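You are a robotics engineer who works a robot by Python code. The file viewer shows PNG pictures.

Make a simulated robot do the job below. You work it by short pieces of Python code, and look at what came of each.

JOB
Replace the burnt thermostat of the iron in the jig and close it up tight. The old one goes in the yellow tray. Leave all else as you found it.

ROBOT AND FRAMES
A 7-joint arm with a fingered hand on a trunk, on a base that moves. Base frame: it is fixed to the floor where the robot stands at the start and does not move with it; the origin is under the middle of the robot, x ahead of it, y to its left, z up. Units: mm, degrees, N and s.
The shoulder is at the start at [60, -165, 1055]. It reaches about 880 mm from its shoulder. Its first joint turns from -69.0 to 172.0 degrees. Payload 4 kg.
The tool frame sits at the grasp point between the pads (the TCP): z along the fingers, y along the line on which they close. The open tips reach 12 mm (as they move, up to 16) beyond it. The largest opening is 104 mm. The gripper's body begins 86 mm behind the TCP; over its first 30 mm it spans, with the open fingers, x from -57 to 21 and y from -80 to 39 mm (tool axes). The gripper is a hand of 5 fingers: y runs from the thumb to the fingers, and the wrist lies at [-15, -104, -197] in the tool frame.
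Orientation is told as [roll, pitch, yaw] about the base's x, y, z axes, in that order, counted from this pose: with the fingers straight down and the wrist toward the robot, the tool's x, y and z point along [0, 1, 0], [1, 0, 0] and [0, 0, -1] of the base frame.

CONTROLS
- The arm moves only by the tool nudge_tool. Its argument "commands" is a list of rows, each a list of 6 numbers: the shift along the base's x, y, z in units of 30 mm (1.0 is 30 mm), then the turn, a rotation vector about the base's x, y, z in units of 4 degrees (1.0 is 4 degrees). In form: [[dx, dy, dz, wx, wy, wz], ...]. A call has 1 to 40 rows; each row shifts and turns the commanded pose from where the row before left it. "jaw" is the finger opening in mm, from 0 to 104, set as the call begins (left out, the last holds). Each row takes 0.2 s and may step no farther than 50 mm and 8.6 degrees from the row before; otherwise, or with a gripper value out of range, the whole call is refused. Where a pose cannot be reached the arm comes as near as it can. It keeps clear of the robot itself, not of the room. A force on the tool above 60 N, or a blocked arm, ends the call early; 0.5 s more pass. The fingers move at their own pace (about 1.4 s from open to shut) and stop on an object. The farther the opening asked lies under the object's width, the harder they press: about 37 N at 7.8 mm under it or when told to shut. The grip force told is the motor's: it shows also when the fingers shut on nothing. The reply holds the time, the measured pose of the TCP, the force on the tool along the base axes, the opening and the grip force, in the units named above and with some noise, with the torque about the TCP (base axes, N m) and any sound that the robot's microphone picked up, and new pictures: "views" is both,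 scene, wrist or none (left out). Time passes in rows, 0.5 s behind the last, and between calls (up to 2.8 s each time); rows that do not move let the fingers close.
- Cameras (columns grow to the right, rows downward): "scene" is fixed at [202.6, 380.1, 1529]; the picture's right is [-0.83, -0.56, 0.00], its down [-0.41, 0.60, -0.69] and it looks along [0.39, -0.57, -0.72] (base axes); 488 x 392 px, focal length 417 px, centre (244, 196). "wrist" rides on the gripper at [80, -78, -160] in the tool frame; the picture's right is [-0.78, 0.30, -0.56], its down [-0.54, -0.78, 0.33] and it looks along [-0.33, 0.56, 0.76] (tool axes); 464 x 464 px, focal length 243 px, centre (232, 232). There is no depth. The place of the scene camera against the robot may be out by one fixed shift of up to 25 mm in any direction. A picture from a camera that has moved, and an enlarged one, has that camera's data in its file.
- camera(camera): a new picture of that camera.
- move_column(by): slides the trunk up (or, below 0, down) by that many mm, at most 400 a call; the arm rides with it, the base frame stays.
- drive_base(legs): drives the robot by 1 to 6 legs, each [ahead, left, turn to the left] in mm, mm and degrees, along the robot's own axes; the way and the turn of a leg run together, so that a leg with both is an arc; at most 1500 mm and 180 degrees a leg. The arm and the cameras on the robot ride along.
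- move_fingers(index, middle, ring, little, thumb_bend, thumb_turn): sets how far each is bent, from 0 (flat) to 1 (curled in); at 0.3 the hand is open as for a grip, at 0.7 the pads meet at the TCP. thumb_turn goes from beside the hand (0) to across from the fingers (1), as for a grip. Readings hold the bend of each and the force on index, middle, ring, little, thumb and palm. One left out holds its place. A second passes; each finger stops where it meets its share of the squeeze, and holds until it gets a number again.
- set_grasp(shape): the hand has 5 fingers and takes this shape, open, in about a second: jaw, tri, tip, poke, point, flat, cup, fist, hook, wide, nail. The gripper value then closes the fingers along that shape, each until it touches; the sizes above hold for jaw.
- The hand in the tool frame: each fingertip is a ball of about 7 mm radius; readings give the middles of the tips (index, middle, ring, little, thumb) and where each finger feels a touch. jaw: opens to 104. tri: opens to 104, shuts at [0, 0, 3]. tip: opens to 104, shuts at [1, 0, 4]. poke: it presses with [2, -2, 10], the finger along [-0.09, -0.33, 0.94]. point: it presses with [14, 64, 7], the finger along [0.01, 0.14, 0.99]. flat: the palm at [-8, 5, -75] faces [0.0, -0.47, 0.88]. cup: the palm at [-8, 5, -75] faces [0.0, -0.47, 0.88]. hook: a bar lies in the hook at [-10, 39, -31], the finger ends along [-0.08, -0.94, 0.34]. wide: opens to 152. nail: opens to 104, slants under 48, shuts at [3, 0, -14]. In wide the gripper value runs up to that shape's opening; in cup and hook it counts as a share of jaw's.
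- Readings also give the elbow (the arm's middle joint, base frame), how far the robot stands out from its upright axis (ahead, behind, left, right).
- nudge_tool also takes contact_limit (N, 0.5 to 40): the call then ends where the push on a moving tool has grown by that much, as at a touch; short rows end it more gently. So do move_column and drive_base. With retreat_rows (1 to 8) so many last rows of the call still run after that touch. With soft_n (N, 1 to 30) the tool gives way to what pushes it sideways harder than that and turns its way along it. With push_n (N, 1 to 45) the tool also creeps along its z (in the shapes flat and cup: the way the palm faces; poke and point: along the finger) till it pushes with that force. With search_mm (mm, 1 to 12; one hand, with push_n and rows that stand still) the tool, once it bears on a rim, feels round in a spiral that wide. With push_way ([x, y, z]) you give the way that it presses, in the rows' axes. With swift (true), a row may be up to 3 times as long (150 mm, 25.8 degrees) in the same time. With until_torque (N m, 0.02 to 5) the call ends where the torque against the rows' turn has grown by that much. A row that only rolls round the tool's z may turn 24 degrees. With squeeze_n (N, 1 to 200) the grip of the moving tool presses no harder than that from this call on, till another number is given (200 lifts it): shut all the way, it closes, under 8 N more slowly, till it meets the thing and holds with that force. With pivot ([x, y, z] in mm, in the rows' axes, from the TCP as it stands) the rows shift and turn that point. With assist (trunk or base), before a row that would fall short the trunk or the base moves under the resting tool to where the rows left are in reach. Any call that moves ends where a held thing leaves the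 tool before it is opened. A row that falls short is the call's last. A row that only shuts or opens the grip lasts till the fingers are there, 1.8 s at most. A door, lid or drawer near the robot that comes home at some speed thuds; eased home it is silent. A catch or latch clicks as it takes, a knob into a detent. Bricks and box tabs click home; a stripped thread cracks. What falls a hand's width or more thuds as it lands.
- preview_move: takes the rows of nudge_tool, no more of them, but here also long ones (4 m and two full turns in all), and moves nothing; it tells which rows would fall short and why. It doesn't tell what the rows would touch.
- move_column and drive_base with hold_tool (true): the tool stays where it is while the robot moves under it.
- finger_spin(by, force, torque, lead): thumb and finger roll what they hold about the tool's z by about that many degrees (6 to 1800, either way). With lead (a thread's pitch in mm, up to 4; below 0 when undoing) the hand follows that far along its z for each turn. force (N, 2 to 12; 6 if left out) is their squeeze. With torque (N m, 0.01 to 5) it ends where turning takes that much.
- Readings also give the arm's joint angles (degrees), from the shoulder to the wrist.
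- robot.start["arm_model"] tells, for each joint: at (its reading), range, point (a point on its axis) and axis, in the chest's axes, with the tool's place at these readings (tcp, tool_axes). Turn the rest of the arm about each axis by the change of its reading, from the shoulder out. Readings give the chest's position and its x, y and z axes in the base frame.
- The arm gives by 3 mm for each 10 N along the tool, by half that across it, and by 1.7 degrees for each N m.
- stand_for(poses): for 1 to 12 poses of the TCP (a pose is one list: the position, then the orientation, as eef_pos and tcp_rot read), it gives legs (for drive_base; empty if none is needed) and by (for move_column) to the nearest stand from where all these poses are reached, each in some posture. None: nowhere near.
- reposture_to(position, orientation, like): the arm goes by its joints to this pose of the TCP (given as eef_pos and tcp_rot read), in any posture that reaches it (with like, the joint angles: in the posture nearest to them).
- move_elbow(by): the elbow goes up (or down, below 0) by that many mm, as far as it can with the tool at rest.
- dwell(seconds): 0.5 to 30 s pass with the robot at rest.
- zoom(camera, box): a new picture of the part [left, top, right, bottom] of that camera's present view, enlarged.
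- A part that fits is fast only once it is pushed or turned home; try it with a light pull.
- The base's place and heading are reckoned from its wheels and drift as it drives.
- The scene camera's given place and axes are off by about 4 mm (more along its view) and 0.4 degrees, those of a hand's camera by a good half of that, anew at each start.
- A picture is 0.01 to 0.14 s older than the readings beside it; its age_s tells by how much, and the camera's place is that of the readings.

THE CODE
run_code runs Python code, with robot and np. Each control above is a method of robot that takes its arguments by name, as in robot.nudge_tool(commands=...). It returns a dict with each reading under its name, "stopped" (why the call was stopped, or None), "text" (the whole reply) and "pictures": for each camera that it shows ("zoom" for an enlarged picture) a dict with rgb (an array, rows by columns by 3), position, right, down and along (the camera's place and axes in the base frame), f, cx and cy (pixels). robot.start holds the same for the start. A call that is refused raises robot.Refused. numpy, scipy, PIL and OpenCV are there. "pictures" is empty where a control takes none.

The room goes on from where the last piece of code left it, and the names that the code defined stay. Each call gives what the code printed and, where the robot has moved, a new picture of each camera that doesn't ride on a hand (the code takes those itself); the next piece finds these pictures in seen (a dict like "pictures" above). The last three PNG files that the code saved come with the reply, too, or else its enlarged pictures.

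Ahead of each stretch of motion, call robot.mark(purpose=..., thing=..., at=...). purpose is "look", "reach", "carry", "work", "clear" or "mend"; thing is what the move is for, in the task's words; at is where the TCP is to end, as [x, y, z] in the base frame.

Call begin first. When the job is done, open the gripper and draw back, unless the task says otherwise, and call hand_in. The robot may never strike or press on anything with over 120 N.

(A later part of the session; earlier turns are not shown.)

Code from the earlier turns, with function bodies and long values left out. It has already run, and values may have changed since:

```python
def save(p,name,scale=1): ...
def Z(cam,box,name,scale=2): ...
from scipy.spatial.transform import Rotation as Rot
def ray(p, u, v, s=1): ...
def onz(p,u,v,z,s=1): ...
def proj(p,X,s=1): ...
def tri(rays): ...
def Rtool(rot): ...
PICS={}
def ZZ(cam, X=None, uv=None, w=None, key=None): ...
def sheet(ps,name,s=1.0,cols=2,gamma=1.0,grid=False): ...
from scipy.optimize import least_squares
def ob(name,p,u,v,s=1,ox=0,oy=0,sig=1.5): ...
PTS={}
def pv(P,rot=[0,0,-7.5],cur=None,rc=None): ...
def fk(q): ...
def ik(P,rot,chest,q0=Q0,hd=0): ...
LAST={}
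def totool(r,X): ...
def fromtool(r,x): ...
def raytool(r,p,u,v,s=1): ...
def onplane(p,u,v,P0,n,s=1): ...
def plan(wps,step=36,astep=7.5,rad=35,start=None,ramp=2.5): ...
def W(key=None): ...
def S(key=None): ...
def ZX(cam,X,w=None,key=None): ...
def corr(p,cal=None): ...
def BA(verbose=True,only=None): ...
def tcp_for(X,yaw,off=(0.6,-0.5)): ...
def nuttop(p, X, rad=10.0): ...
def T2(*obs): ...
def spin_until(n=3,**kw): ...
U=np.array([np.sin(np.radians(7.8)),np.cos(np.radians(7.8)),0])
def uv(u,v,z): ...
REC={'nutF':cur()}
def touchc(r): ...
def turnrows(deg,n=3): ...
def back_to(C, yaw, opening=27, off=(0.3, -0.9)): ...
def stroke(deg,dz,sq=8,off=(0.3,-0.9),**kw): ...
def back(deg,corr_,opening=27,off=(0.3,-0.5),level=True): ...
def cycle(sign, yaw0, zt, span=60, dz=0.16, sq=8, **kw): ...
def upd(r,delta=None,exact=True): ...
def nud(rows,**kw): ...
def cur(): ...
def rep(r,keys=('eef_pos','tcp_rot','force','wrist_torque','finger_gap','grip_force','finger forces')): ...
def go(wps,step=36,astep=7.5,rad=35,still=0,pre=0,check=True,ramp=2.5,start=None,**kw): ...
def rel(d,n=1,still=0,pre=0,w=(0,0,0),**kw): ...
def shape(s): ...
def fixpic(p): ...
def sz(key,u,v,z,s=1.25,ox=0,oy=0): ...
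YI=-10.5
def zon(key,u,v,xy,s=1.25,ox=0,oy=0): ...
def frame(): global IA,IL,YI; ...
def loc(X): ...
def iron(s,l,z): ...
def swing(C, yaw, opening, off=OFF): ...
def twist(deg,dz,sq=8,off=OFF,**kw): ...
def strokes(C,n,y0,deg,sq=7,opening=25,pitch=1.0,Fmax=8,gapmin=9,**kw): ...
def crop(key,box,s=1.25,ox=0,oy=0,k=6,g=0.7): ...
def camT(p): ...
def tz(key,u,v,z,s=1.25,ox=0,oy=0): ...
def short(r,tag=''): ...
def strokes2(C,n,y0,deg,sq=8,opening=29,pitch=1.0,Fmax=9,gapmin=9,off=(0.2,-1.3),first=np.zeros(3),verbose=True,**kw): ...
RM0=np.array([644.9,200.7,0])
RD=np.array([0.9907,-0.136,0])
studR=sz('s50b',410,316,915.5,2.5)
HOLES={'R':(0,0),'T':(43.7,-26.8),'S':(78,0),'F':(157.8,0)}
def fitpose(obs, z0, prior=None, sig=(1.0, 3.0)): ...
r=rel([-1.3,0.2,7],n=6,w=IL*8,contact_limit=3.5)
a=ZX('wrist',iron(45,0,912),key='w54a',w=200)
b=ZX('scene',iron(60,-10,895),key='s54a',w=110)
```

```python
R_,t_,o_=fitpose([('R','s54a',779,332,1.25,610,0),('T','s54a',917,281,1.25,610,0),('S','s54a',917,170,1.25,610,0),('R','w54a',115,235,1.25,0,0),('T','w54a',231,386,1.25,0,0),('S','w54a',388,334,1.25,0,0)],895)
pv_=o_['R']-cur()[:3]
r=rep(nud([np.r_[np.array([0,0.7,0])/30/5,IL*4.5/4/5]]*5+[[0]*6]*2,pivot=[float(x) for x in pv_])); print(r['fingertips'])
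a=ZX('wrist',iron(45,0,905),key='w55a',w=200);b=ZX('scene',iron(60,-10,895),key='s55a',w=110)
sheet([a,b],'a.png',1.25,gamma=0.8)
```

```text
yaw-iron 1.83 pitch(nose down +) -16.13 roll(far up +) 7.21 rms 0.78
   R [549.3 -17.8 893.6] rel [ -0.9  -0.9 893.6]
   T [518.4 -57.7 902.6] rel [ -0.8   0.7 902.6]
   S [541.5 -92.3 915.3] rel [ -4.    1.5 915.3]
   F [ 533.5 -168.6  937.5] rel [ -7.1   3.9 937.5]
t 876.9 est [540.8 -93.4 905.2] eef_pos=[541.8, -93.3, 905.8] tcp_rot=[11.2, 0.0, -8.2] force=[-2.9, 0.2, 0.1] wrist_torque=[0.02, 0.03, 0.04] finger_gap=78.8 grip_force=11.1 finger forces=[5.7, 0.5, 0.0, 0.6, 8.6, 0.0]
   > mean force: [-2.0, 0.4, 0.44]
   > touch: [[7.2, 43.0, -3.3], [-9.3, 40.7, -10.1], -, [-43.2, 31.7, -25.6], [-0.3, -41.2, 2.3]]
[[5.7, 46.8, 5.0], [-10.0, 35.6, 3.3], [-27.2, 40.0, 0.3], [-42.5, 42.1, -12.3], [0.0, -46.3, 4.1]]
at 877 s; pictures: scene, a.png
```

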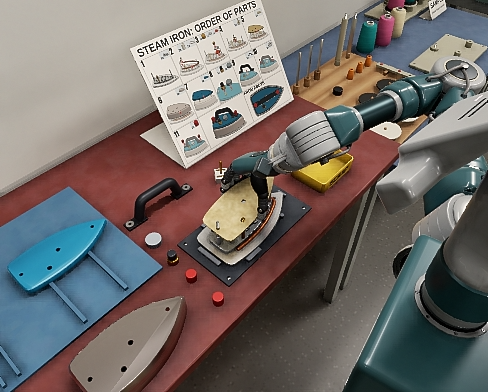

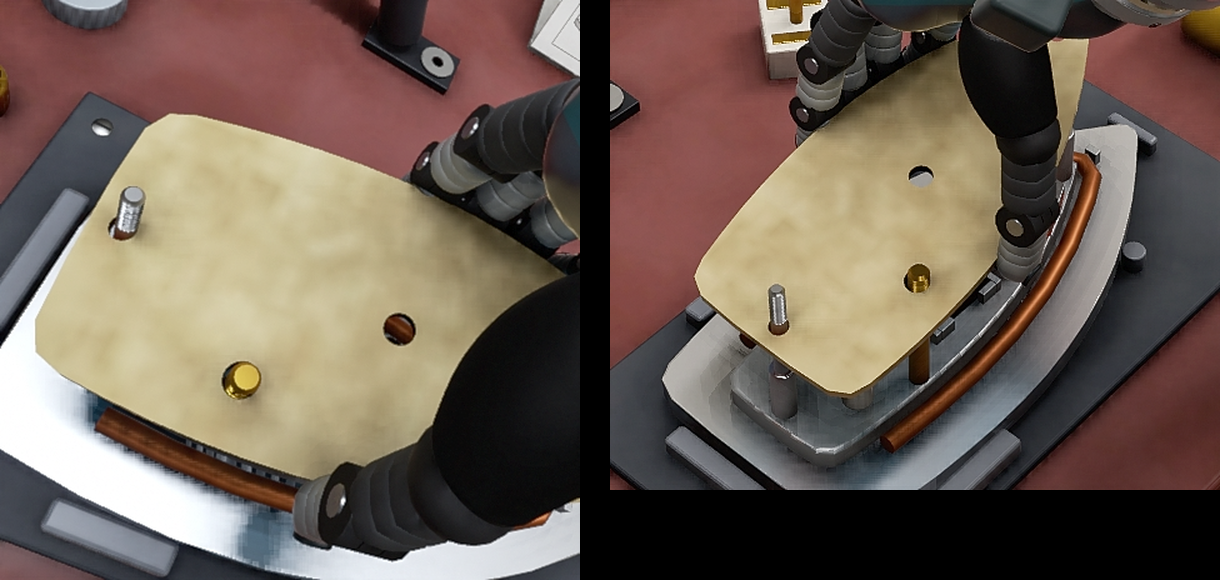

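```python
R_,t_,o_=fitpose([('R','s55a',779,326,1.25,610,0),('T','s55a',916,281,1.25,610,0),('S','s55a',920,176,1.25,610,0),('R','w55a',122,228,1.25,0,0),('T','w55a',240,382,1.25,0,0),('S','w55a',399,329,1.25,0,0)],895)
pv_=o_['R']-cur()[:3]
rows=[np.r_[np.array([-0.7,0,0])/30,0,0,0]]*2+[np.r_[np.array([0,0,2.0])/30,(IL*0.6-IA*0.45)/4]]*7
r=rep(nud(rows,pivot=[float(x) for x in pv_],contact_limit=4)); print(r['fingertips'])
a=ZX('wrist',iron(45,0,912),key='w56a',w=200);b=ZX('scene',iron(60,-10,895),key='s56a',w=110)
sheet([a,b],'a.png',1.25,gamma=0.8)
```

```text
yaw-iron 1.69 pitch(nose down +) -10.32 roll(far up +) 4.78 rms 0.71
   R [549.4 -17.5 896.9] rel [ -1.2  -0.8 896.9]
   T [518.3 -57.8 902.6] rel [ -0.7   0.6 902.6]
   S [541.3 -93.8 910.9] rel [ -2.4   1.5 910.9]
   F [ 532.9 -171.9  925.2] rel [ -3.8   3.8 925.2]
t 879.1 est [539.2 -94.1 913.9] eef_pos=[538.5, -94.5, 914.6] tcp_rot=[15.5, 3.0, -8.3] force=[0.6, -1.6, -0.1] wrist_torque=[0.0, 0.0, -0.01] finger_gap=73.6 grip_force=11.1 finger forces=[7.0, 0.2, 0.0, 1.1, 7.9, 0.0]
   > touch: [[6.5, 42.0, -4.7], -, -, [-42.2, 32.5, -27.4], [1.4, -40.9, 1.8]]
[[6.4, 45.1, 3.4], [-10.0, 35.6, 3.3], [-27.2, 40.0, 0.3], [-42.8, 43.1, -12.1], [0.8, -46.4, 3.4]]
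at 879 s; pictures: scene, a.png
```

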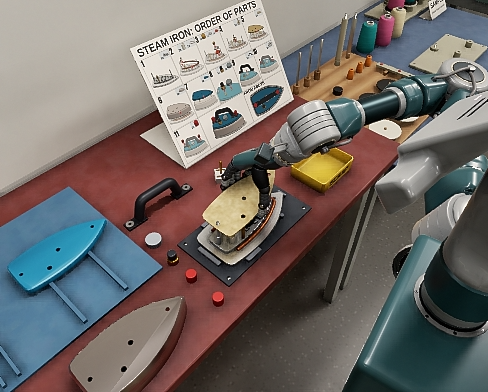

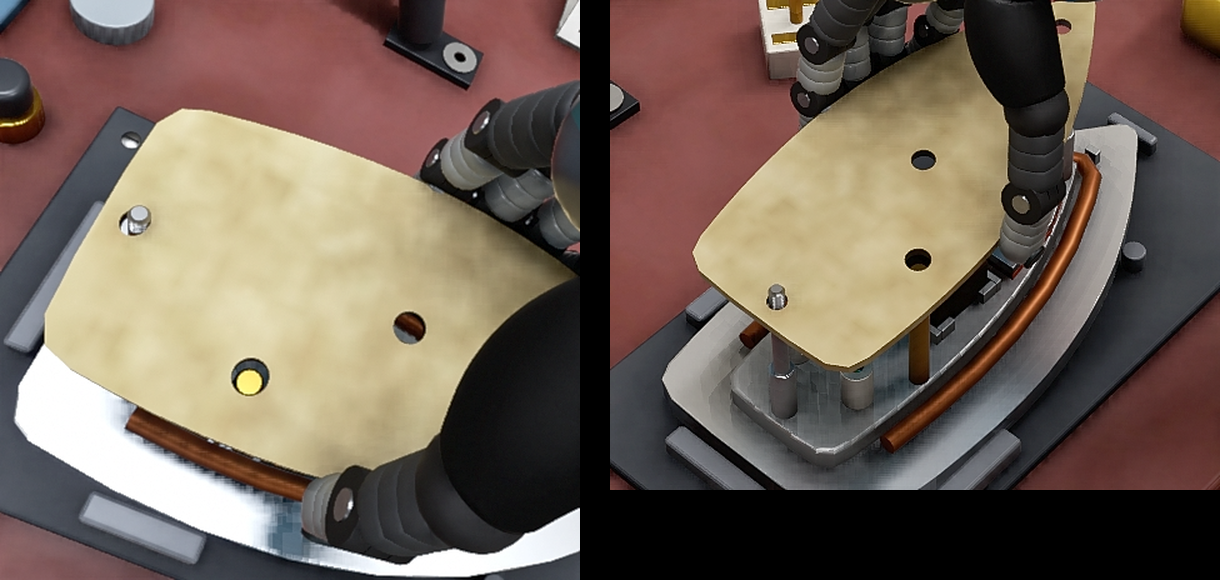

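```python
R_,t_,o_=fitpose([('R','s56a',777,300,1.25,610,0),('T','s56a',918,259,1.25,610,0),('S','s56a',923,159,1.25,610,0),('R','w56a',134,224,1.25,0,0),('T','w56a',250,377,1.25,0,0),('S','w56a',409,328,1.25,0,0)],905)
pv_=o_['R']-cur()[:3]
rows=[np.r_[np.array([0,-0.1,3.0])/30,(IL*0.3)/4]]*8
r=rep(nud(rows,pivot=[float(x) for x in pv_],contact_limit=4,squeeze_n=8)); print(r['fingertips'])
a=ZX('wrist',iron(45,0,932),key='w57a',w=200);b=ZX('scene',iron(75,-10,920),key='s57a',w=110)
sheet([a,b],'a.png',1.25,gamma=0.8)
```

```text
yaw-iron 1.1 pitch(nose down +) -6.57 roll(far up +) 2.82 rms 0.35
   R [550.6 -19.3 908.7] rel [  0.5   0.6 908.7]
   T [519.  -59.5 912.4] rel [  0.8   1.5 912.4]
   S [541.6 -96.3 917.6] rel [ -0.1   2.1 917.6]
   F [ 532.4 -175.   926.7] rel [ -0.6   3.6 926.7]
t 881.0 est [539.1 -95.  934.3] eef_pos=[538.9, -94.9, 933.4] tcp_rot=[17.8, 3.1, -8.3] force=[-0.2, 0.2, -1.0] wrist_torque=[-0.01, 0.0, 0.0] finger_gap=77.0 grip_force=8.4 finger forces=[4.8, 0.0, 0.0, 1.4, 6.2, 0.0]
   > touch: [[7.7, 42.5, -4.1], -, -, [-41.7, 32.2, -27.4], [1.3, -42.5, 2.0]]
[[6.5, 47.1, 4.2], [-10.0, 35.6, 3.3], [-27.2, 40.0, 0.3], [-42.9, 41.9, -12.1], [0.9, -46.9, 3.6]]
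at 881 s; pictures: scene, a.png
```

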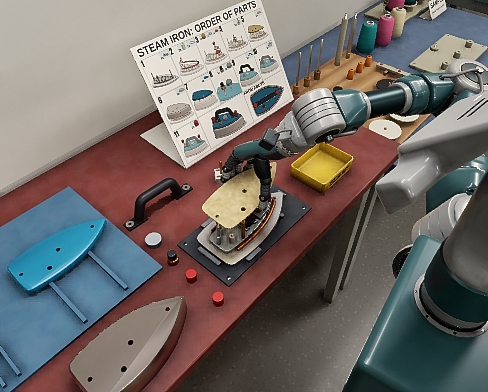

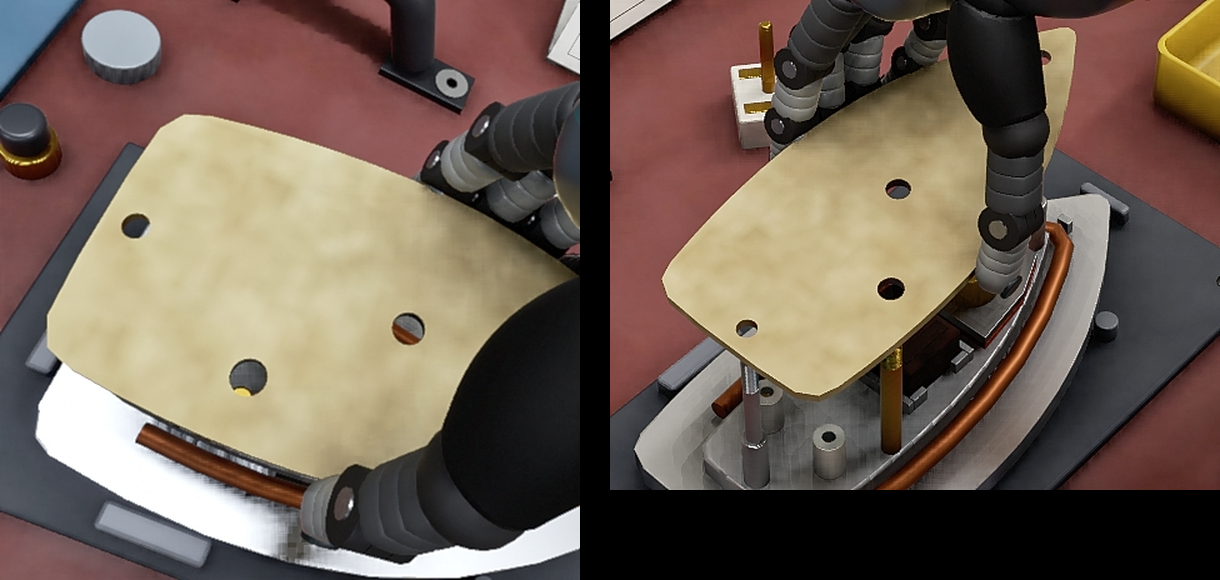

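```python
R_,t_,o_=fitpose([('R','s57a',747,328,1.25,610,0),('T','s57a',890,288,1.25,610,0),('S','s57a',898,188,1.25,610,0),('R','w57a',135,226,1.25,0,0),('T','w57a',248,377,1.25,0,0),('S','w57a',408,329,1.25,0,0)],930)
print(LAST['r']['bend'])
P=RM0+RD*38+U*19; c=cur(); ori=[17.5,2.5,-8.3]
robot.mark(purpose='carry',thing='tan insulating plate',at=[float(P[0]),float(P[1]),838])
r=go([[c[0],c[1],955,*ori],[P[0]-8,P[1]-15,940,*ori],[P[0],P[1],890,*ori],[P[0],P[1],851,*ori]],rad=[15,45,15],step=26,ramp=4)
a=ZX('wrist',cur()[:3]+[0,30,0],key='w58a',w=220);b=ZX('scene',cur()[:3],key='s58a',w=130)
sheet([a,b],'a.png',1.25,gamma=0.8)
sheet([ZX('scene',iron(70,0,865),key='s58b',w=100)],'b.png',2.5,gamma=0.7)
```

```text
yaw-iron 0.29 pitch(nose down +) -6.33 roll(far up +) 2.09 rms 0.59
   R [550.4 -19.1 930.9] rel [  0.3   0.4 930.9]
   T [518.2 -58.8 934.8] rel [  0.3   0.6 934.8]
   S [540.3 -96.  939.5] rel [ -0.2   0.8 939.5]
   F [ 529.9 -174.6  948.3] rel [ -0.7   1.2 948.3]
[0.39, 0.48, 0.45, 0.44, 0.39, 0.99]
t 885.4 est [685.4 215.  851. ] eef_pos=[685.8, 216.0, 851.1] tcp_rot=[17.5, 2.4, -8.0] force=[-0.3, -0.4, -1.3] wrist_torque=[-0.02, -0.04, -0.03] finger_gap=72.7 grip_force=7.6 finger forces=[5.8, 0.3, 0.0, 0.1, 6.4, 0.0]
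   > touch: [[7.4, 42.9, -5.1], [-8.5, 40.5, -12.8], -, -, [1.6, -40.8, 1.8]]
at 885 s; pictures: scene, a.png, b.png
```

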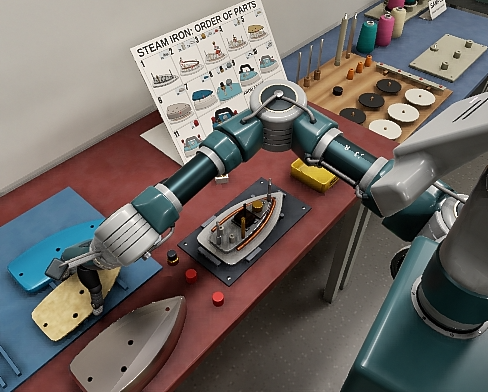

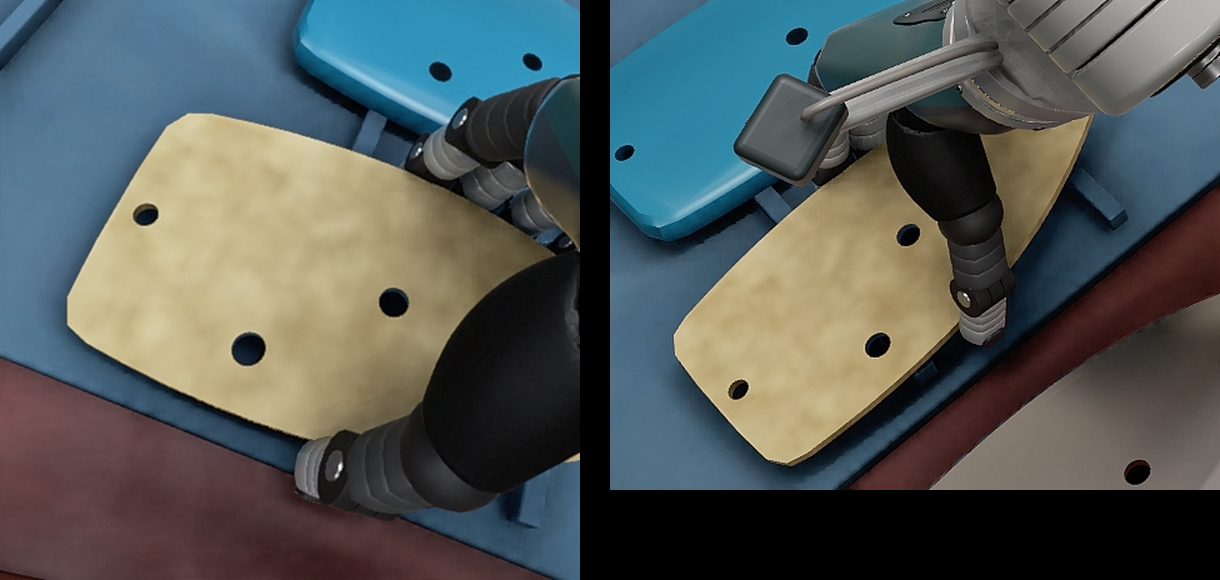

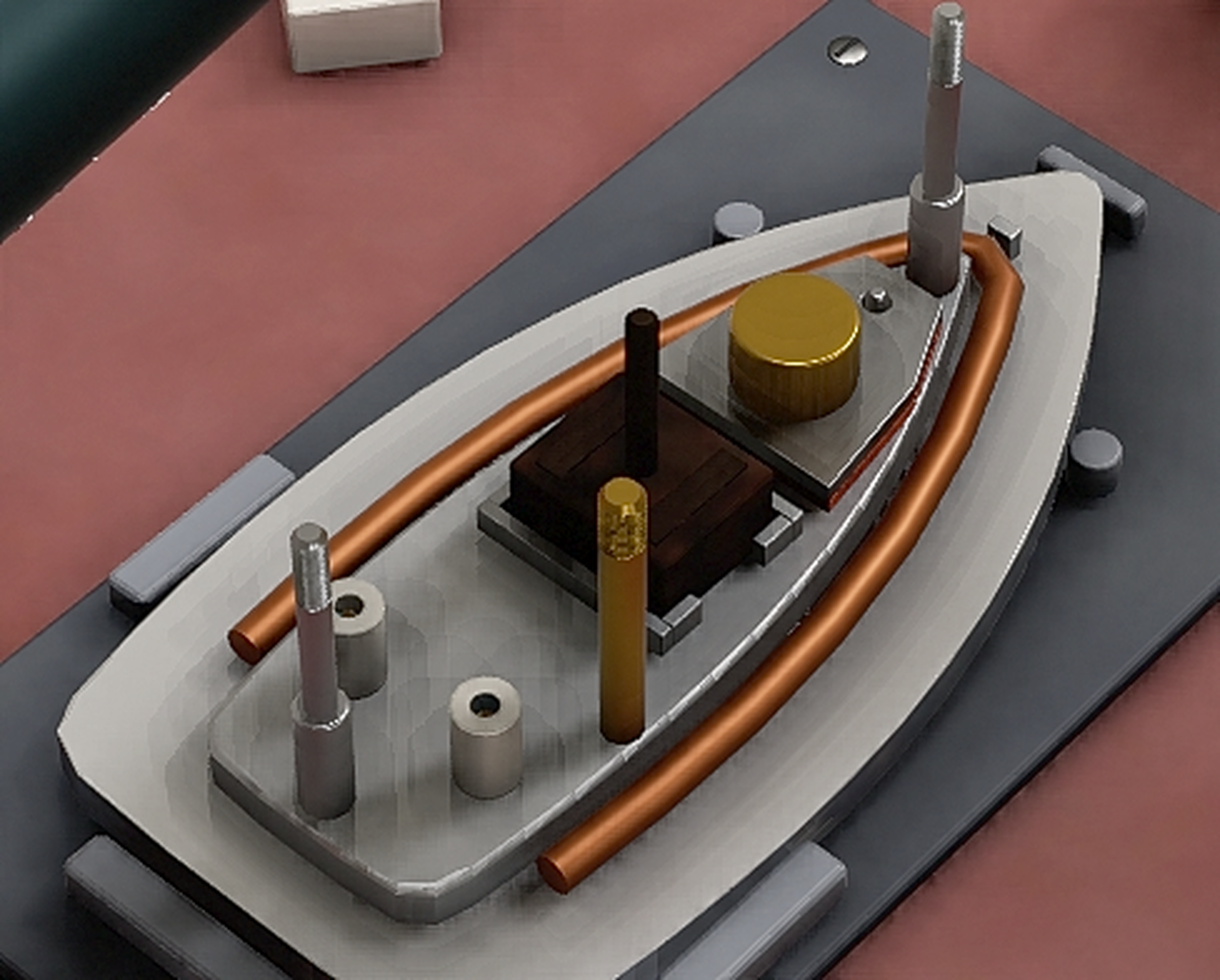

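```python
r=rel([0,0,-12],n=6,w=-IL*3,contact_limit=2.0)
robot.mark(purpose='clear',thing='tan insulating plate',at=[685,215,890])
r=rel([0,0,0],n=3,jaw=104)
a=ZX('wrist',cur()[:3]+[0,30,0],key='w59a',w=220);b=ZX('scene',cur()[:3],key='s59a',w=130)
sheet([a,b],'a.png',1.25,gamma=0.8)
sheet([ZX('scene',iron(78,0,865),key='s59b',w=50)],'b.png',2.5,gamma=0.45)
```

```text
t 887.0 est [686.7 216.1 845.7] eef_pos=[686.7, 216.1, 845.7] tcp_rot=[15.8, 2.5, -8.1] force=[0.1, -0.6, 0.7] wrist_torque=[-0.04, -0.04, -0.02] finger_gap=70.7 grip_force=8.4 finger forces=[5.9, 0.6, 0.7, 0.0, 6.8, 0.1]
   > touch: [[7.3, 43.0, -4.8], [-9.2, 40.8, -13.1], [-31.4, 38.1, 8.6], -, [0.0, -41.1, 0.7]]
   > stopped in row 5: the force on the tool changed by as much as was asked; the commanded pose now lies on the row's line, as far along as the tool got
t 888.7 est [686.6 216.2 845.7] eef_pos=[686.6, 216.2, 845.7] tcp_rot=[15.8, 2.6, -8.1] force=[0.7, 0.8, -0.3] wrist_torque=[0.02, 0.02, -0.02] finger_gap=106.2 grip_force=0.0 finger forces=[0.1, 0.0, 0.1, 0.0, 0.0, 0.2]
   > mean force: [-0.07, 0.0, 0.12]
at 889 s; pictures: scene, a.png, b.png
```

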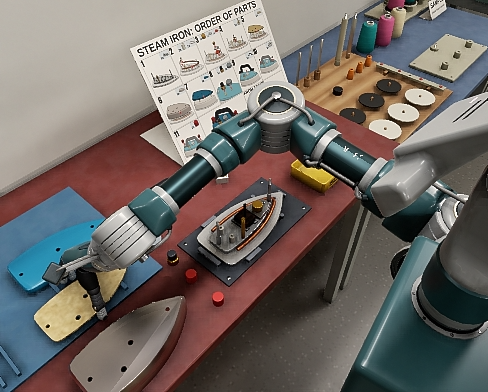

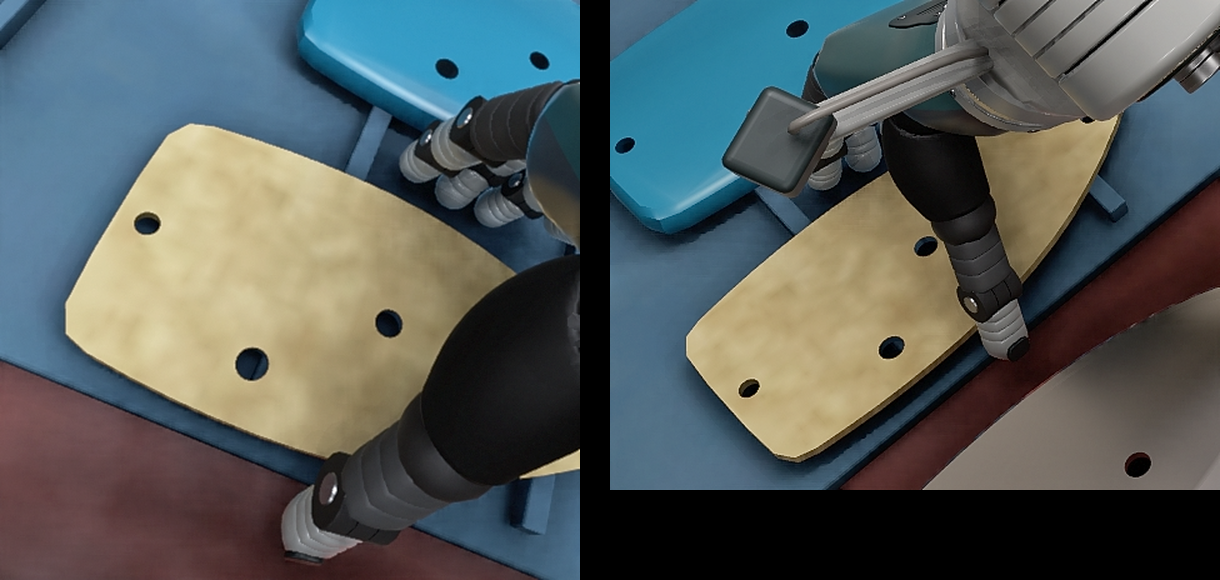

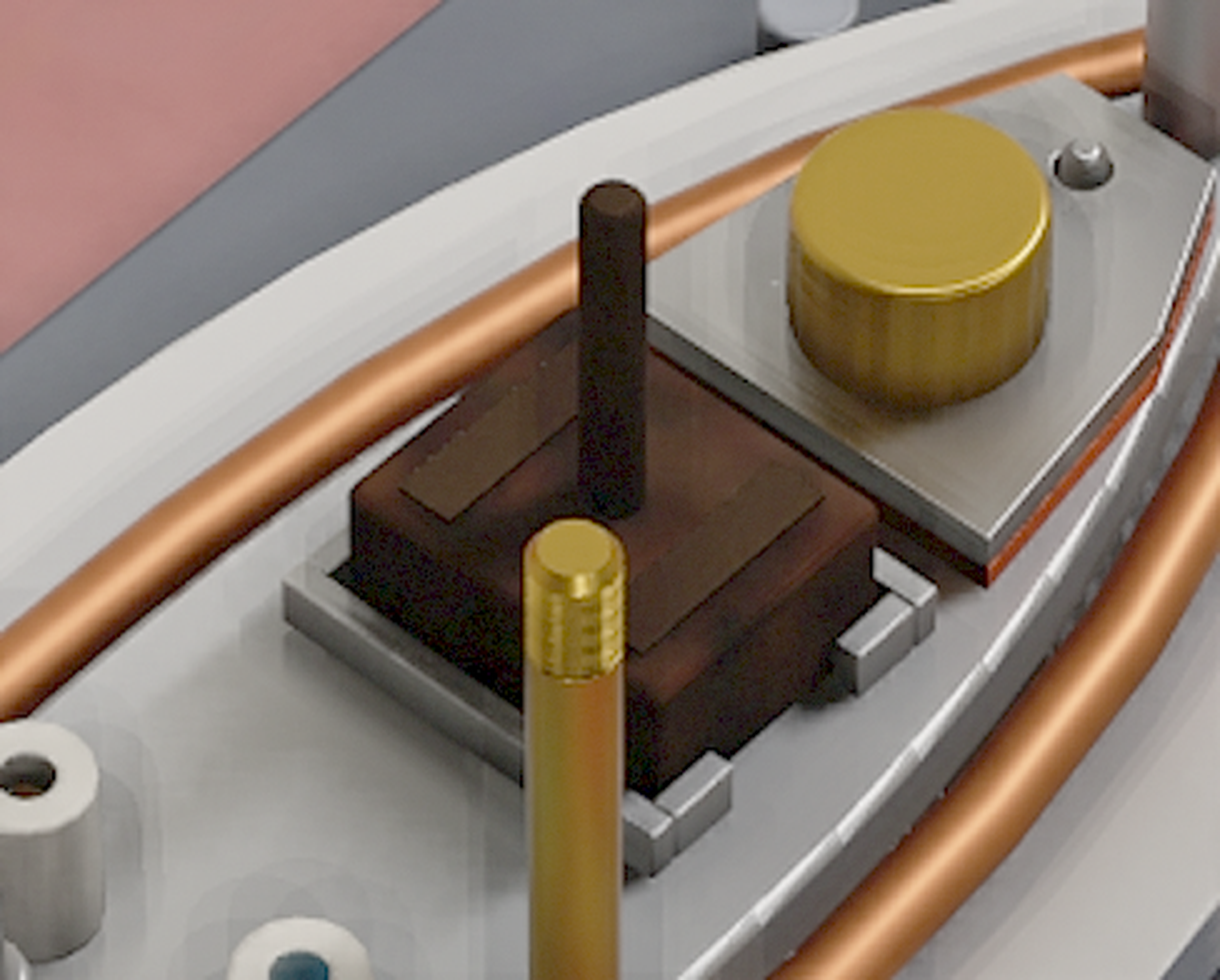

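```python
studR=sz('s58b',308,532,915.5,2.5); studF=sz('s58b',948,10,915.5,2.5); frame(); print(studR,studF,YI)
k='s59b'; SPD=sz(k,612,200,902.4,2.5); print('spindle',SPD,loc(SPD)); zt=zon(k,611,497,SPD,2.5)[2]; print('block top',zt)
for n,(u,v) in {'a':(352,488),'b':(665,705),'c':(880,512),'d':(572,312)}.items(): print(n,loc(sz(k,u,v,zt,2.5)))
X=sz(k,665,705,zt,2.5); 
for z in (849,850.5,852): print(z,[loc(sz(k,u,v,z,2.5)) for u,v in((283,580),(655,842),(732,762),(935,585),(855,660),(654,800),(712,752),(893,590),(330,575))])
X=sz(k,655,842,850.5,2.5); print(zon(k,655,877,X,2.5))
TH=iron(78,0,0)
robot.mark(purpose='reach',thing='burnt thermostat',at=[float(TH[0]),float(TH[1]),862])
c=cur(); P=tcp_for(TH+[0,0,935],YI,off=(0,-1.5))
r=go([[c[0],c[1],900,12,2,-8],[640,100,955,4,0.5,-8],[P[0],P[1],960,YI],[*P,YI]],rad=[25,40,15])
r=shape('tri')
a=ZX('wrist',TH+[0,0,865],key='w60a');b=ZX('scene',TH+[0,0,865],key='s60a')
sheet([a,b],'a.png',1.25,gamma=0.5)
```

```text
[550.5 -18.8 915.5] [ 528.9 -175.2  915.5] -7.837229948279336
spindle [539.2 -95.7 902.4] [ 77.7  -0.7 902.4]
block top 864.6913742912126
a [ 63.6  16.6 864.7]
b [ 63.5 -19.5 864.7]
c [ 91.8 -19.  864.7]
d [ 91.3  16.1 864.7]
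849 [array([ 61.6,  23.3, 849. ]), array([ 61.4, -20.3, 849. ]), array([ 72.4, -19.4, 849. ]), array([ 99.1, -19.4, 849. ]), array([ 88. , -19.8, 849. ]), array([ 64.8, -17.2, 849. ]), array([ 72. , -17.4, 849. ]), array([ 96.2, -17.1, 849. ]), array([ 64.8,  20.6, 849. ])]
850.5 [array([ 60.7,  22.4, 850.5]), array([ 60.5, -21.1, 850.5]), array([ 71.4, -20.2, 850.5]), array([ 98.1, -20.2, 850.5]), array([ 87.1, -20.6, 850.5]), array([ 63.8, -18. , 850.5]), array([ 71.1, -18.2, 850.5]), array([ 95.3, -17.9, 850.5]), array([ 63.9,  19.8, 850.5])]
852 [array([ 59.8,  21.5, 852. ]), array([ 59.5, -21.9, 852. ]), array([ 70.5, -21. , 852. ]), array([ 97.1, -21. , 852. ]), array([ 86.1, -21.4, 852. ]), array([ 62.9, -18.8, 852. ]), array([ 70.2, -19. , 852. ]), array([ 94.3, -18.7, 852. ]), array([ 62.9,  18.9, 852. ])]
[521.3 -75.8 845.8]
t 892.0 est [538.1 -95.4 935. ] eef_pos=[537.7, -95.3, 935.0] tcp_rot=[-0.2, -0.1, -7.7] force=[-1.5, 0.6, -0.1] wrist_torque=[-0.02, -0.02, -0.01] finger_gap=106.2 grip_force=0.0 finger forces=[0.0, 0.1, 0.0, 0.0, 0.0, 0.1]
t 892.9 est [537.9 -95.4 935. ] eef_pos=[537.6, -95.4, 935.1] tcp_rot=[-0.2, -0.1, -7.7] force=[0.0, -0.3, -0.1] wrist_torque=[-0.01, 0.0, -0.04] finger_gap=100.6 grip_force=0.1 finger forces=[0.0, 0.0, 0.0, 0.1, 0.0, 0.0]
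at 893 s; pictures: scene, a.png
```

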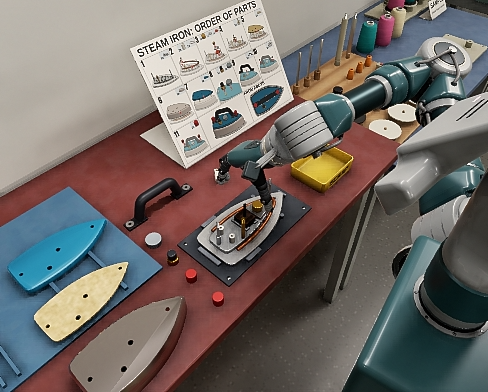

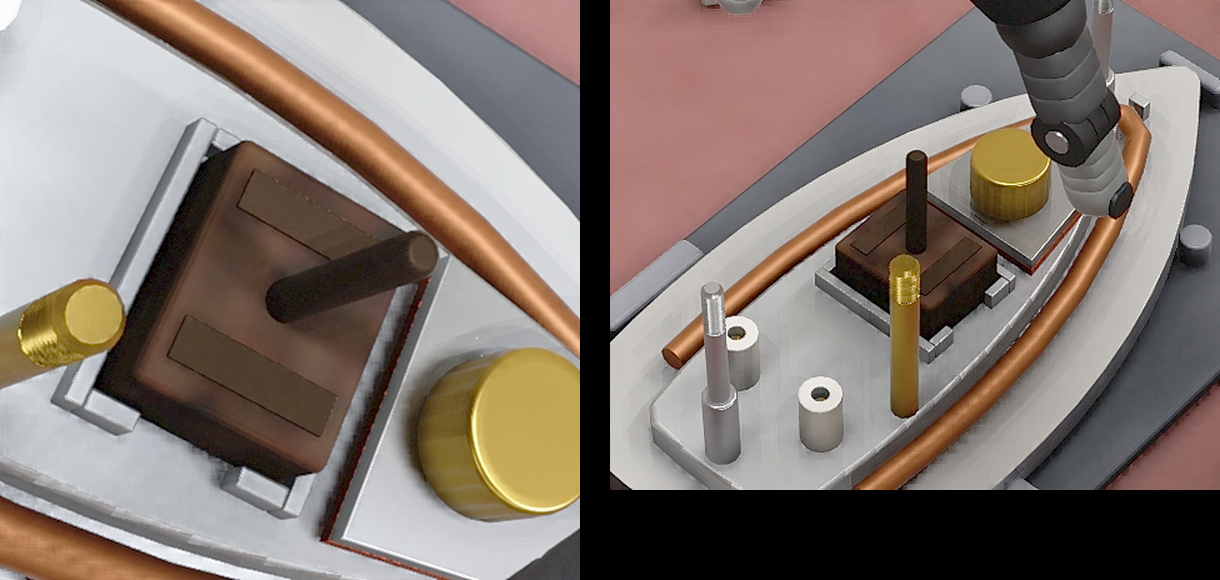

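```python
P=tcp_for(iron(77.7,-0.7,863.0),YI,off=(0,-1.6))
r=go([[P[0],P[1],900,YI],[*P,YI]],step=13,rad=5,contact_limit=4,jaw=52)
assert not r['stopped']
r=rel([0,0,0],n=4,jaw=0,squeeze_n=14); print(r['fingertips'])
REC['th_iron']=cur()
a=ZX('wrist',TH+[0,0,865],key='w61a');b=ZX('scene',TH+[0,0,865],key='s61a')
ok=r['finger_gap']>25 and np.linalg.norm(r['force'])<6
if ok:
    robot.mark(purpose='work',thing='burnt thermostat: lift out of its socket',at=[float(P[0]),float(P[1]),877])
    r=rel([0,0,14],n=8,contact_limit=9)
c=ZX('wrist',TH+[0,0,875],key='w62a');d=ZX('scene',TH+[0,0,865],key='s62a')
sheet([a,b,c,d],'a.png',1.25,gamma=0.55)
```

```text
t 896.2 est [541.1 -97.1 863. ] eef_pos=[541.6, -98.5, 863.1] tcp_rot=[-0.1, 0.0, -7.7] force=[0.3, 0.9, -0.4] wrist_torque=[0.01, 0.05, 0.02] finger_gap=51.5 grip_force=0.0 finger forces=[0.1, 0.0, 0.1, 0.0, 0.0, 0.1]
t 898.3 est [542.1 -97.9 863.2] eef_pos=[543.9, -99.4, 863.6] tcp_rot=[-0.1, -0.1, -7.7] force=[2.0, -0.3, 1.1] wrist_torque=[-0.04, -0.06, 0.01] finger_gap=27.8 grip_force=13.9 finger forces=[8.1, 8.5, 0.1, 0.0, 14.0, 0.0]
   > mean force: [0.77, 0.23, 0.46]
   > touch: [[8.8, 14.2, 4.6], [-7.9, 16.0, 8.8], -, -, [-0.1, -22.5, 3.1]]
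[[9.1, 17.7, 3.5], [-8.6, 19.1, 3.9], [-25.0, -7.2, -62.1], [-36.1, -6.6, -67.4], [-0.5, -26.6, 2.9]]
t 900.2 est [541.9 -97.9 877.3] eef_pos=[541.5, -98.0, 877.3] tcp_rot=[-0.2, 0.0, -7.7] force=[-0.9, -0.8, -0.9] wrist_torque=[0.03, 0.0, 0.02] finger_gap=27.5 grip_force=13.3 finger forces=[7.4, 7.4, 0.0, 0.0, 14.9, 0.0]
   > touch: [[7.8, 12.3, 3.9], [-8.6, 12.8, 3.9], -, -, [-0.2, -22.7, 2.6]]
at 900 s; pictures: scene, a.png
```

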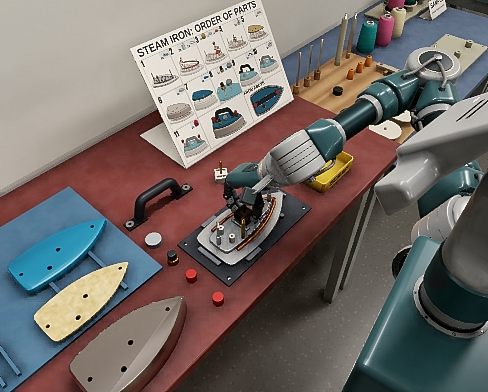

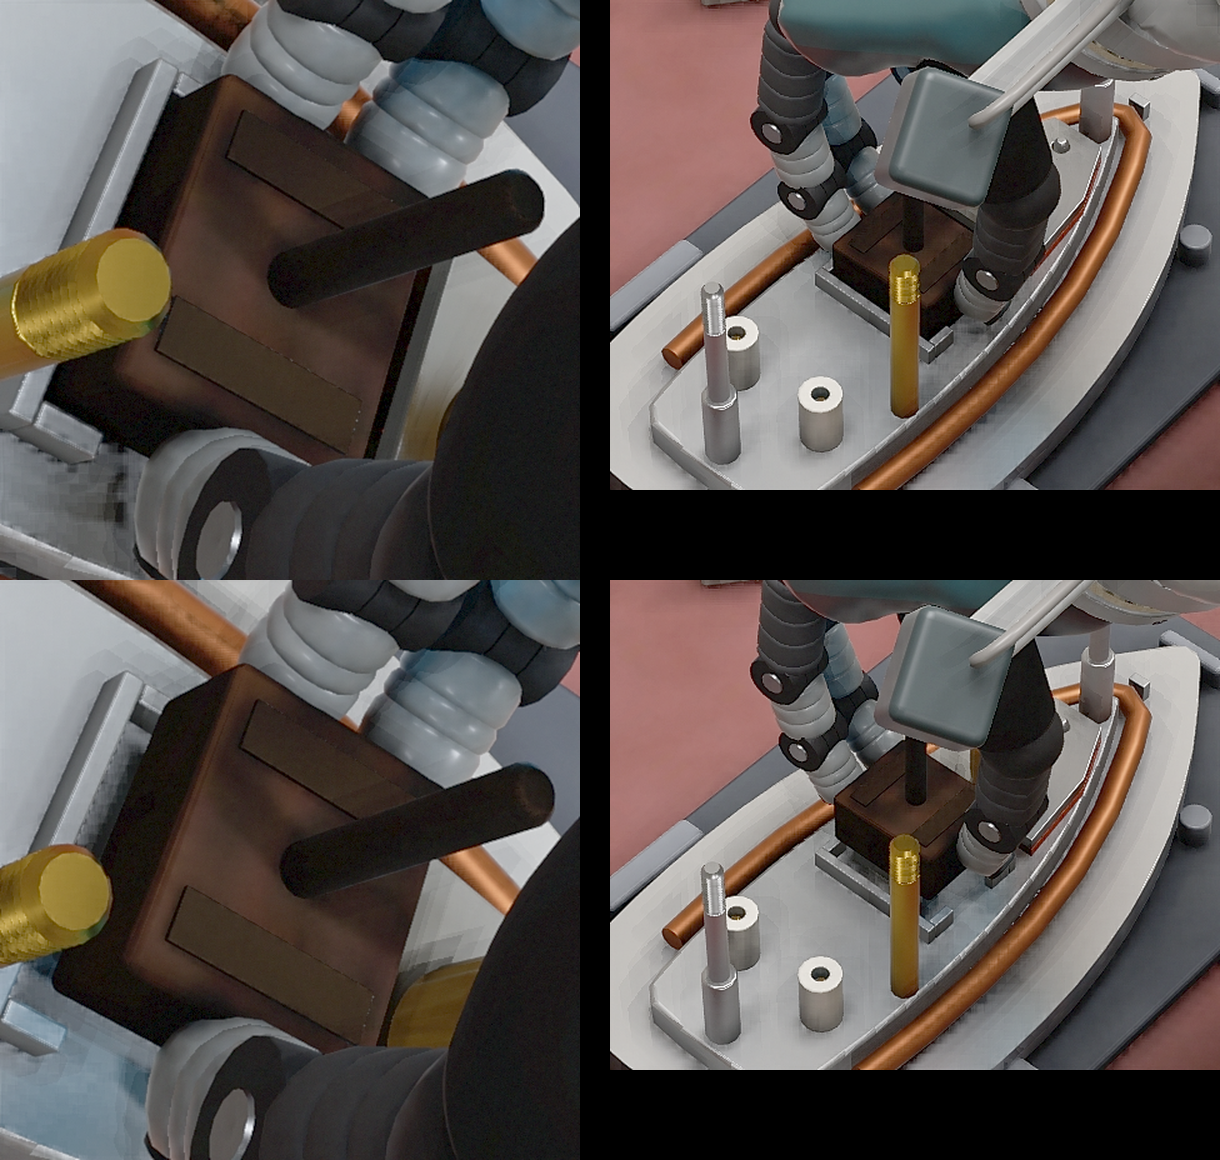

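```python
k='s2e'; zr=852
X=sz(k,940,852,zr,ox=610,oy=490); print(zon(k,935,925,X,ox=610,oy=490))
cs=[sz(k,u,v,zr,ox=610,oy=490) for u,v in((698,710),(922,530),(1168,657),(940,856))]; print(cs); TC=np.mean(cs,0); print(TC,[round(float(np.linalg.norm(cs[i]-cs[i-1])),1) for i in range(4)],[round(float(np.degrees(np.arctan2(*(cs[i]-cs[i-1])[[1,0]]))),1) for i in range(4)])
print({n:PTS[n] for n in('thA','thB','thC','thD','thTop')})
A_,B_,C_,D_=[PTS[n] for n in('thA','thB','thC','thD')]
print(np.linalg.norm(A_-B_),np.linalg.norm(B_-C_),np.degrees(np.arctan2(*(C_-B_+D_-A_)[[1,0]])),np.degrees(np.arctan2(*(A_-B_+D_-C_)[[1,0]])),(A_+B_+C_+D_)/4)
```

```text
[ 448.3 -288.9  820.5]
[array([ 544.5, -303.1,  852. ]), array([ 526.4, -425.6,  852. ]), array([ 430. , -411.4,  852. ]), array([ 450.2, -286.4,  852. ])]
[ 487.8 -356.6  852. ] [95.8, 123.9, 97.4, 126.6] [-10.0, -98.4, 171.6, 80.8]
{'thA': array([ 673.7, -172.8,  838.5]), 'thB': array([ 651.8, -192.9,  838.6]), 'thC': array([ 675.3, -218.5,  838.6]), 'thD': array([ 697.3, -198.6,  838.6]), 'thTop': array([ 674.2, -195.2,  877.2])}
29.707109553122702 34.82251582782349 -47.39222187053067 42.272530259199975 [ 674.5 -195.7  838.6]
at 900 s; pictures: none, as the robot has not moved
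```

```python
P=tcp_for([488,-357,848],-52,off=(0,-4))
robot.mark(purpose='carry',thing='burnt thermostat to the yellow tray',at=[float(P[0]),float(P[1]),839])
c=cur()
r=go([[c[0],c[1],955,c[5]],[P[0]+5,P[1]+15,945,-48],[P[0],P[1],895,-52],[*P,-52]],rad=[22,40,15],step=32)
r=rel([0,0,-14],n=7,contact_limit=2.5)
a=ZX('wrist',cur()[:3],key='w63a',w=160);b=ZX('scene',cur()[:3],key='s63a');c=ZX('scene',TH+[0,0,850],key='s63b');d=ZX('scene',[674.5,-195.7,845],key='s63c')
sheet([a,b,c,d],'a.png',1.25,gamma=0.7)
```

```text
t 904.2 est [ 490.5 -360.   847.3] eef_pos=[490.6, -359.8, 846.4] tcp_rot=[-0.1, 0.3, -52.1] force=[0.0, -1.1, -0.4] wrist_torque=[0.05, 0.03, 0.04] finger_gap=26.9 grip_force=14.6 finger forces=[7.2, 7.6, 0.0, 0.0, 14.6, 0.0]
   > touch: [[7.6, 12.4, 3.6], [-7.6, 12.7, 3.9], -, -, [-0.1, -23.3, 2.5]]
t 905.9 est [ 491.2 -360.5  840.5] eef_pos=[491.2, -360.5, 840.5] tcp_rot=[-0.1, 0.3, -52.1] force=[-1.1, 0.5, 0.3] wrist_torque=[0.0, -0.03, -0.02] finger_gap=26.5 grip_force=14.5 finger forces=[7.4, 7.1, 0.0, 0.0, 14.5, 0.0]
   > touch: [[8.6, 13.0, 3.4], [-8.0, 12.4, 3.6], -, -, [0.5, -23.0, 2.0]]
   > stopped in row 6: the force on the tool changed by as much as was asked; the commanded pose now lies on the row's line, as far along as the tool got
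at 906 s; pictures: scene, a.png
```

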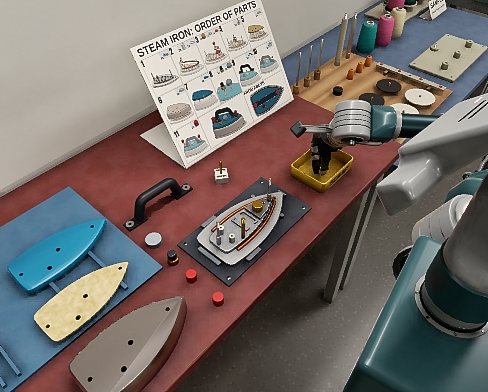

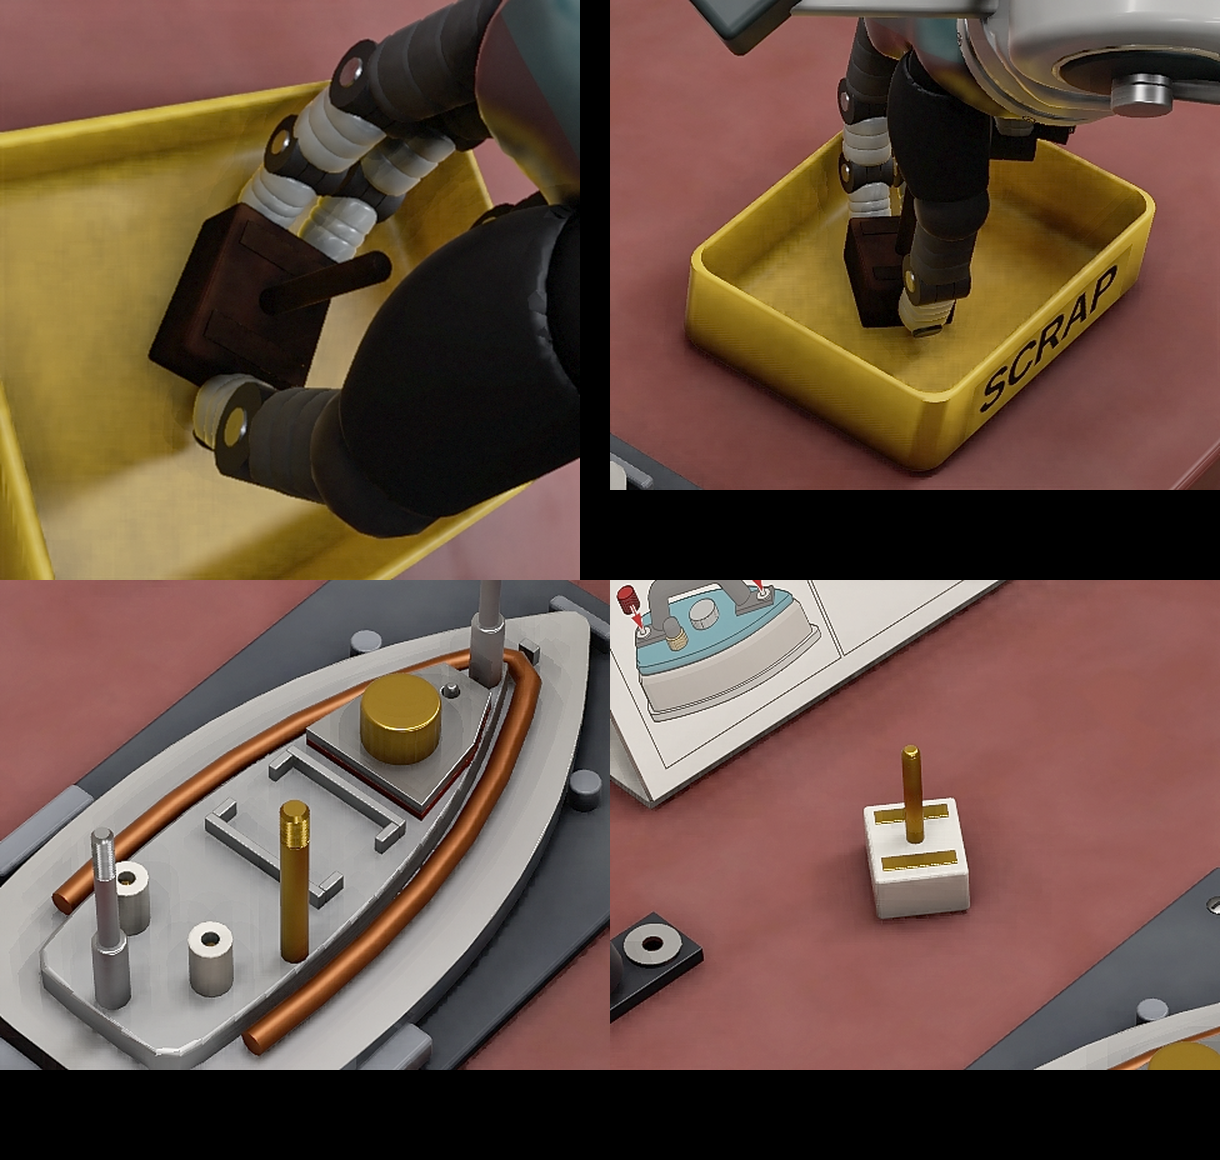

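```python
robot.mark(purpose='clear',thing='burnt thermostat',at=[491,-360,900])
r=rel([0,0,0],n=2,jaw=50)
k='s63c'; zt=838.6
cs=[sz(k,u,v,zt,ox=610,oy=580) for u,v in((863,806),(957,797),(969,869),(875,881))]; NT=np.mean(cs,0); print(NT,sz(k,911,749,877.0,ox=610,oy=580),np.degrees(np.arctan2(*(cs[0]-cs[3]+cs[1]-cs[2])[[1,0]])))
YT=-47.4; P=tcp_for([NT[0],NT[1],839.0],YT,off=(0,-1.5))
robot.mark(purpose='reach',thing='new thermostat',at=[float(x) for x in P])
c=cur()
r=go([[c[0],c[1],925,c[5]],[P[0],P[1],925,YT],[P[0],P[1],862,YT]],rad=[28,28],step=32)
a=ZX('wrist',NT,key='w64a');b=ZX('scene',NT,key='s64a')
sheet([a,b],'a.png',1.25,gamma=0.9)
```

```text
t 907.8 est [ 491.2 -360.5  840.5] eef_pos=[491.2, -360.5, 840.5] tcp_rot=[0.0, 0.3, -52.1] force=[-0.5, 0.0, -0.6] wrist_torque=[0.03, -0.03, -0.03] finger_gap=51.5 grip_force=0.0 finger forces=[0.4, 0.1, 0.1, 0.0, 0.0, 0.0]
   > mean force: [-0.13, 0.08, 0.07]
   > touch: [[15.0, 45.7, -14.6], -, -, -, -]
[ 674.9 -196.4  838.6] [ 674.7 -195.9  877. ] -47.482437549745576
t 911.0 est [ 676.3 -197.5  861.6] eef_pos=[676.7, -197.5, 861.1] tcp_rot=[-0.1, -0.3, -47.4] force=[0.1, 0.7, 0.1] wrist_torque=[0.0, 0.01, -0.02] finger_gap=50.9 grip_force=0.0 finger forces=[0.0, 0.0, 0.1, 0.0, 0.0, 0.1]
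at 911 s; pictures: scene, a.png
```

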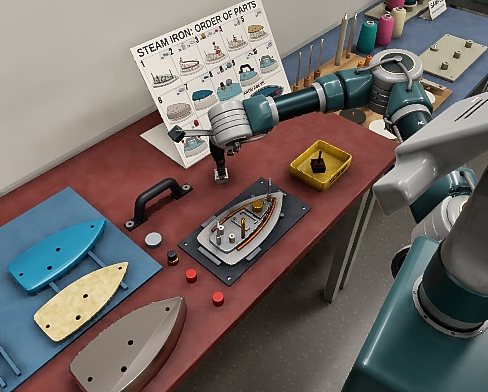

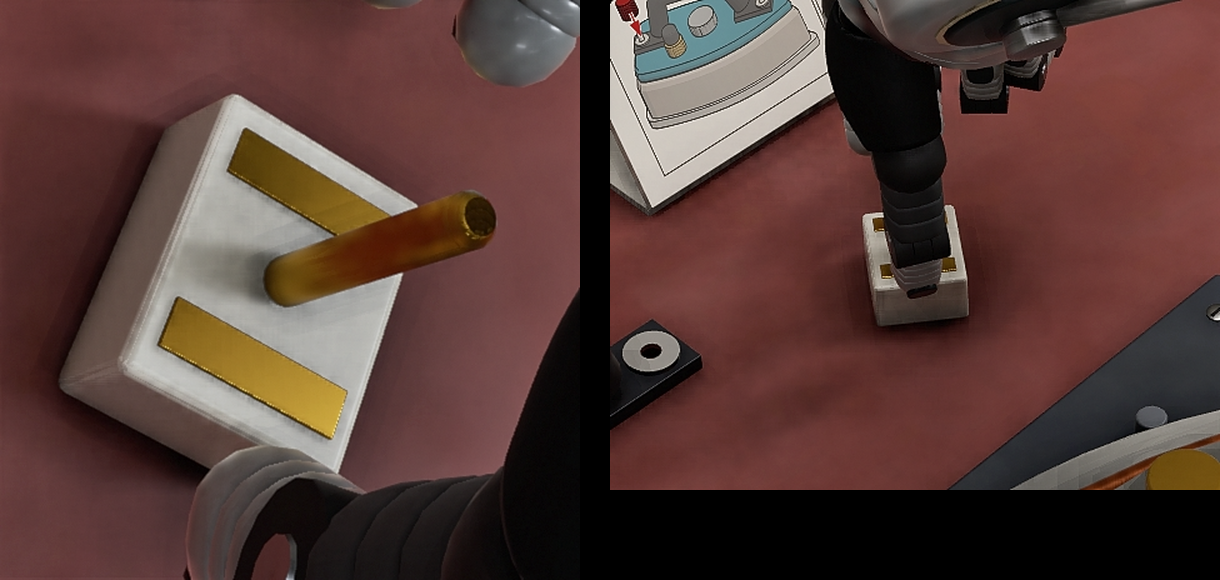

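```python
c=cur(); t1=tz('w64a',287,282,c[2]-838.6); t2=tz('w64a',479,216,c[2]-877.0); print(t1,t2,totool({'tcp_rot':c[3:],'eef_pos':c[:3]},NT))
tm=(t1+t2)/4+totool({'tcp_rot':c[3:],'eef_pos':c[:3]},NT)/2
d=Rtool(c[3:])@np.r_[tm[:2]-[0,-1.5],0]; print(d)
r=go([[c[0]+d[0],c[1]+d[1],850,YT],[c[0]+d[0],c[1]+d[1],839.0,YT]],step=9,rad=4,contact_limit=4)
r=rel([0,0,0],n=4,jaw=0,squeeze_n=12); print(r['fingertips'])
REC['th_new']=cur()
a=ZX('wrist',NT,key='w65a');b=ZX('scene',NT,key='s65a')
sheet([a,b],'a.png',1.25,gamma=0.9)
```

```text
[-1.  -3.2 23. ] [ -0.4  -3.4 -15.4] [-0.2 -1.9 23. ]
[-1.1  0.5 -0. ]
t 912.5 est [ 675.6 -196.9  839.2] eef_pos=[676.3, -196.6, 839.5] tcp_rot=[-0.1, 0.3, -47.3] force=[0.2, 0.1, -1.4] wrist_torque=[0.0, 0.02, -0.03] finger_gap=50.9 grip_force=0.1 finger forces=[0.0, 0.0, 0.0, 0.0, 0.0, 0.1]
t 914.4 est [ 675.9 -196.8  839.4] eef_pos=[676.4, -196.6, 839.9] tcp_rot=[0.1, 0.3, -47.3] force=[0.6, -0.2, 0.6] wrist_torque=[-0.01, -0.02, -0.03] finger_gap=32.3 grip_force=11.5 finger forces=[6.0, 4.9, 0.1, 0.1, 10.4, 0.0]
   > mean force: [-0.14, -0.22, 0.08]
   > touch: [[9.3, 16.6, 4.6], [-9.3, 17.5, 4.1], -, -, [-0.6, -19.1, 2.7]]
[[9.1, 22.2, 4.4], [-8.6, 22.1, 4.7], [-24.3, -7.1, -62.2], [-34.9, -7.1, -67.6], [-0.2, -23.5, 2.6]]
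at 914 s; pictures: scene, a.png
```

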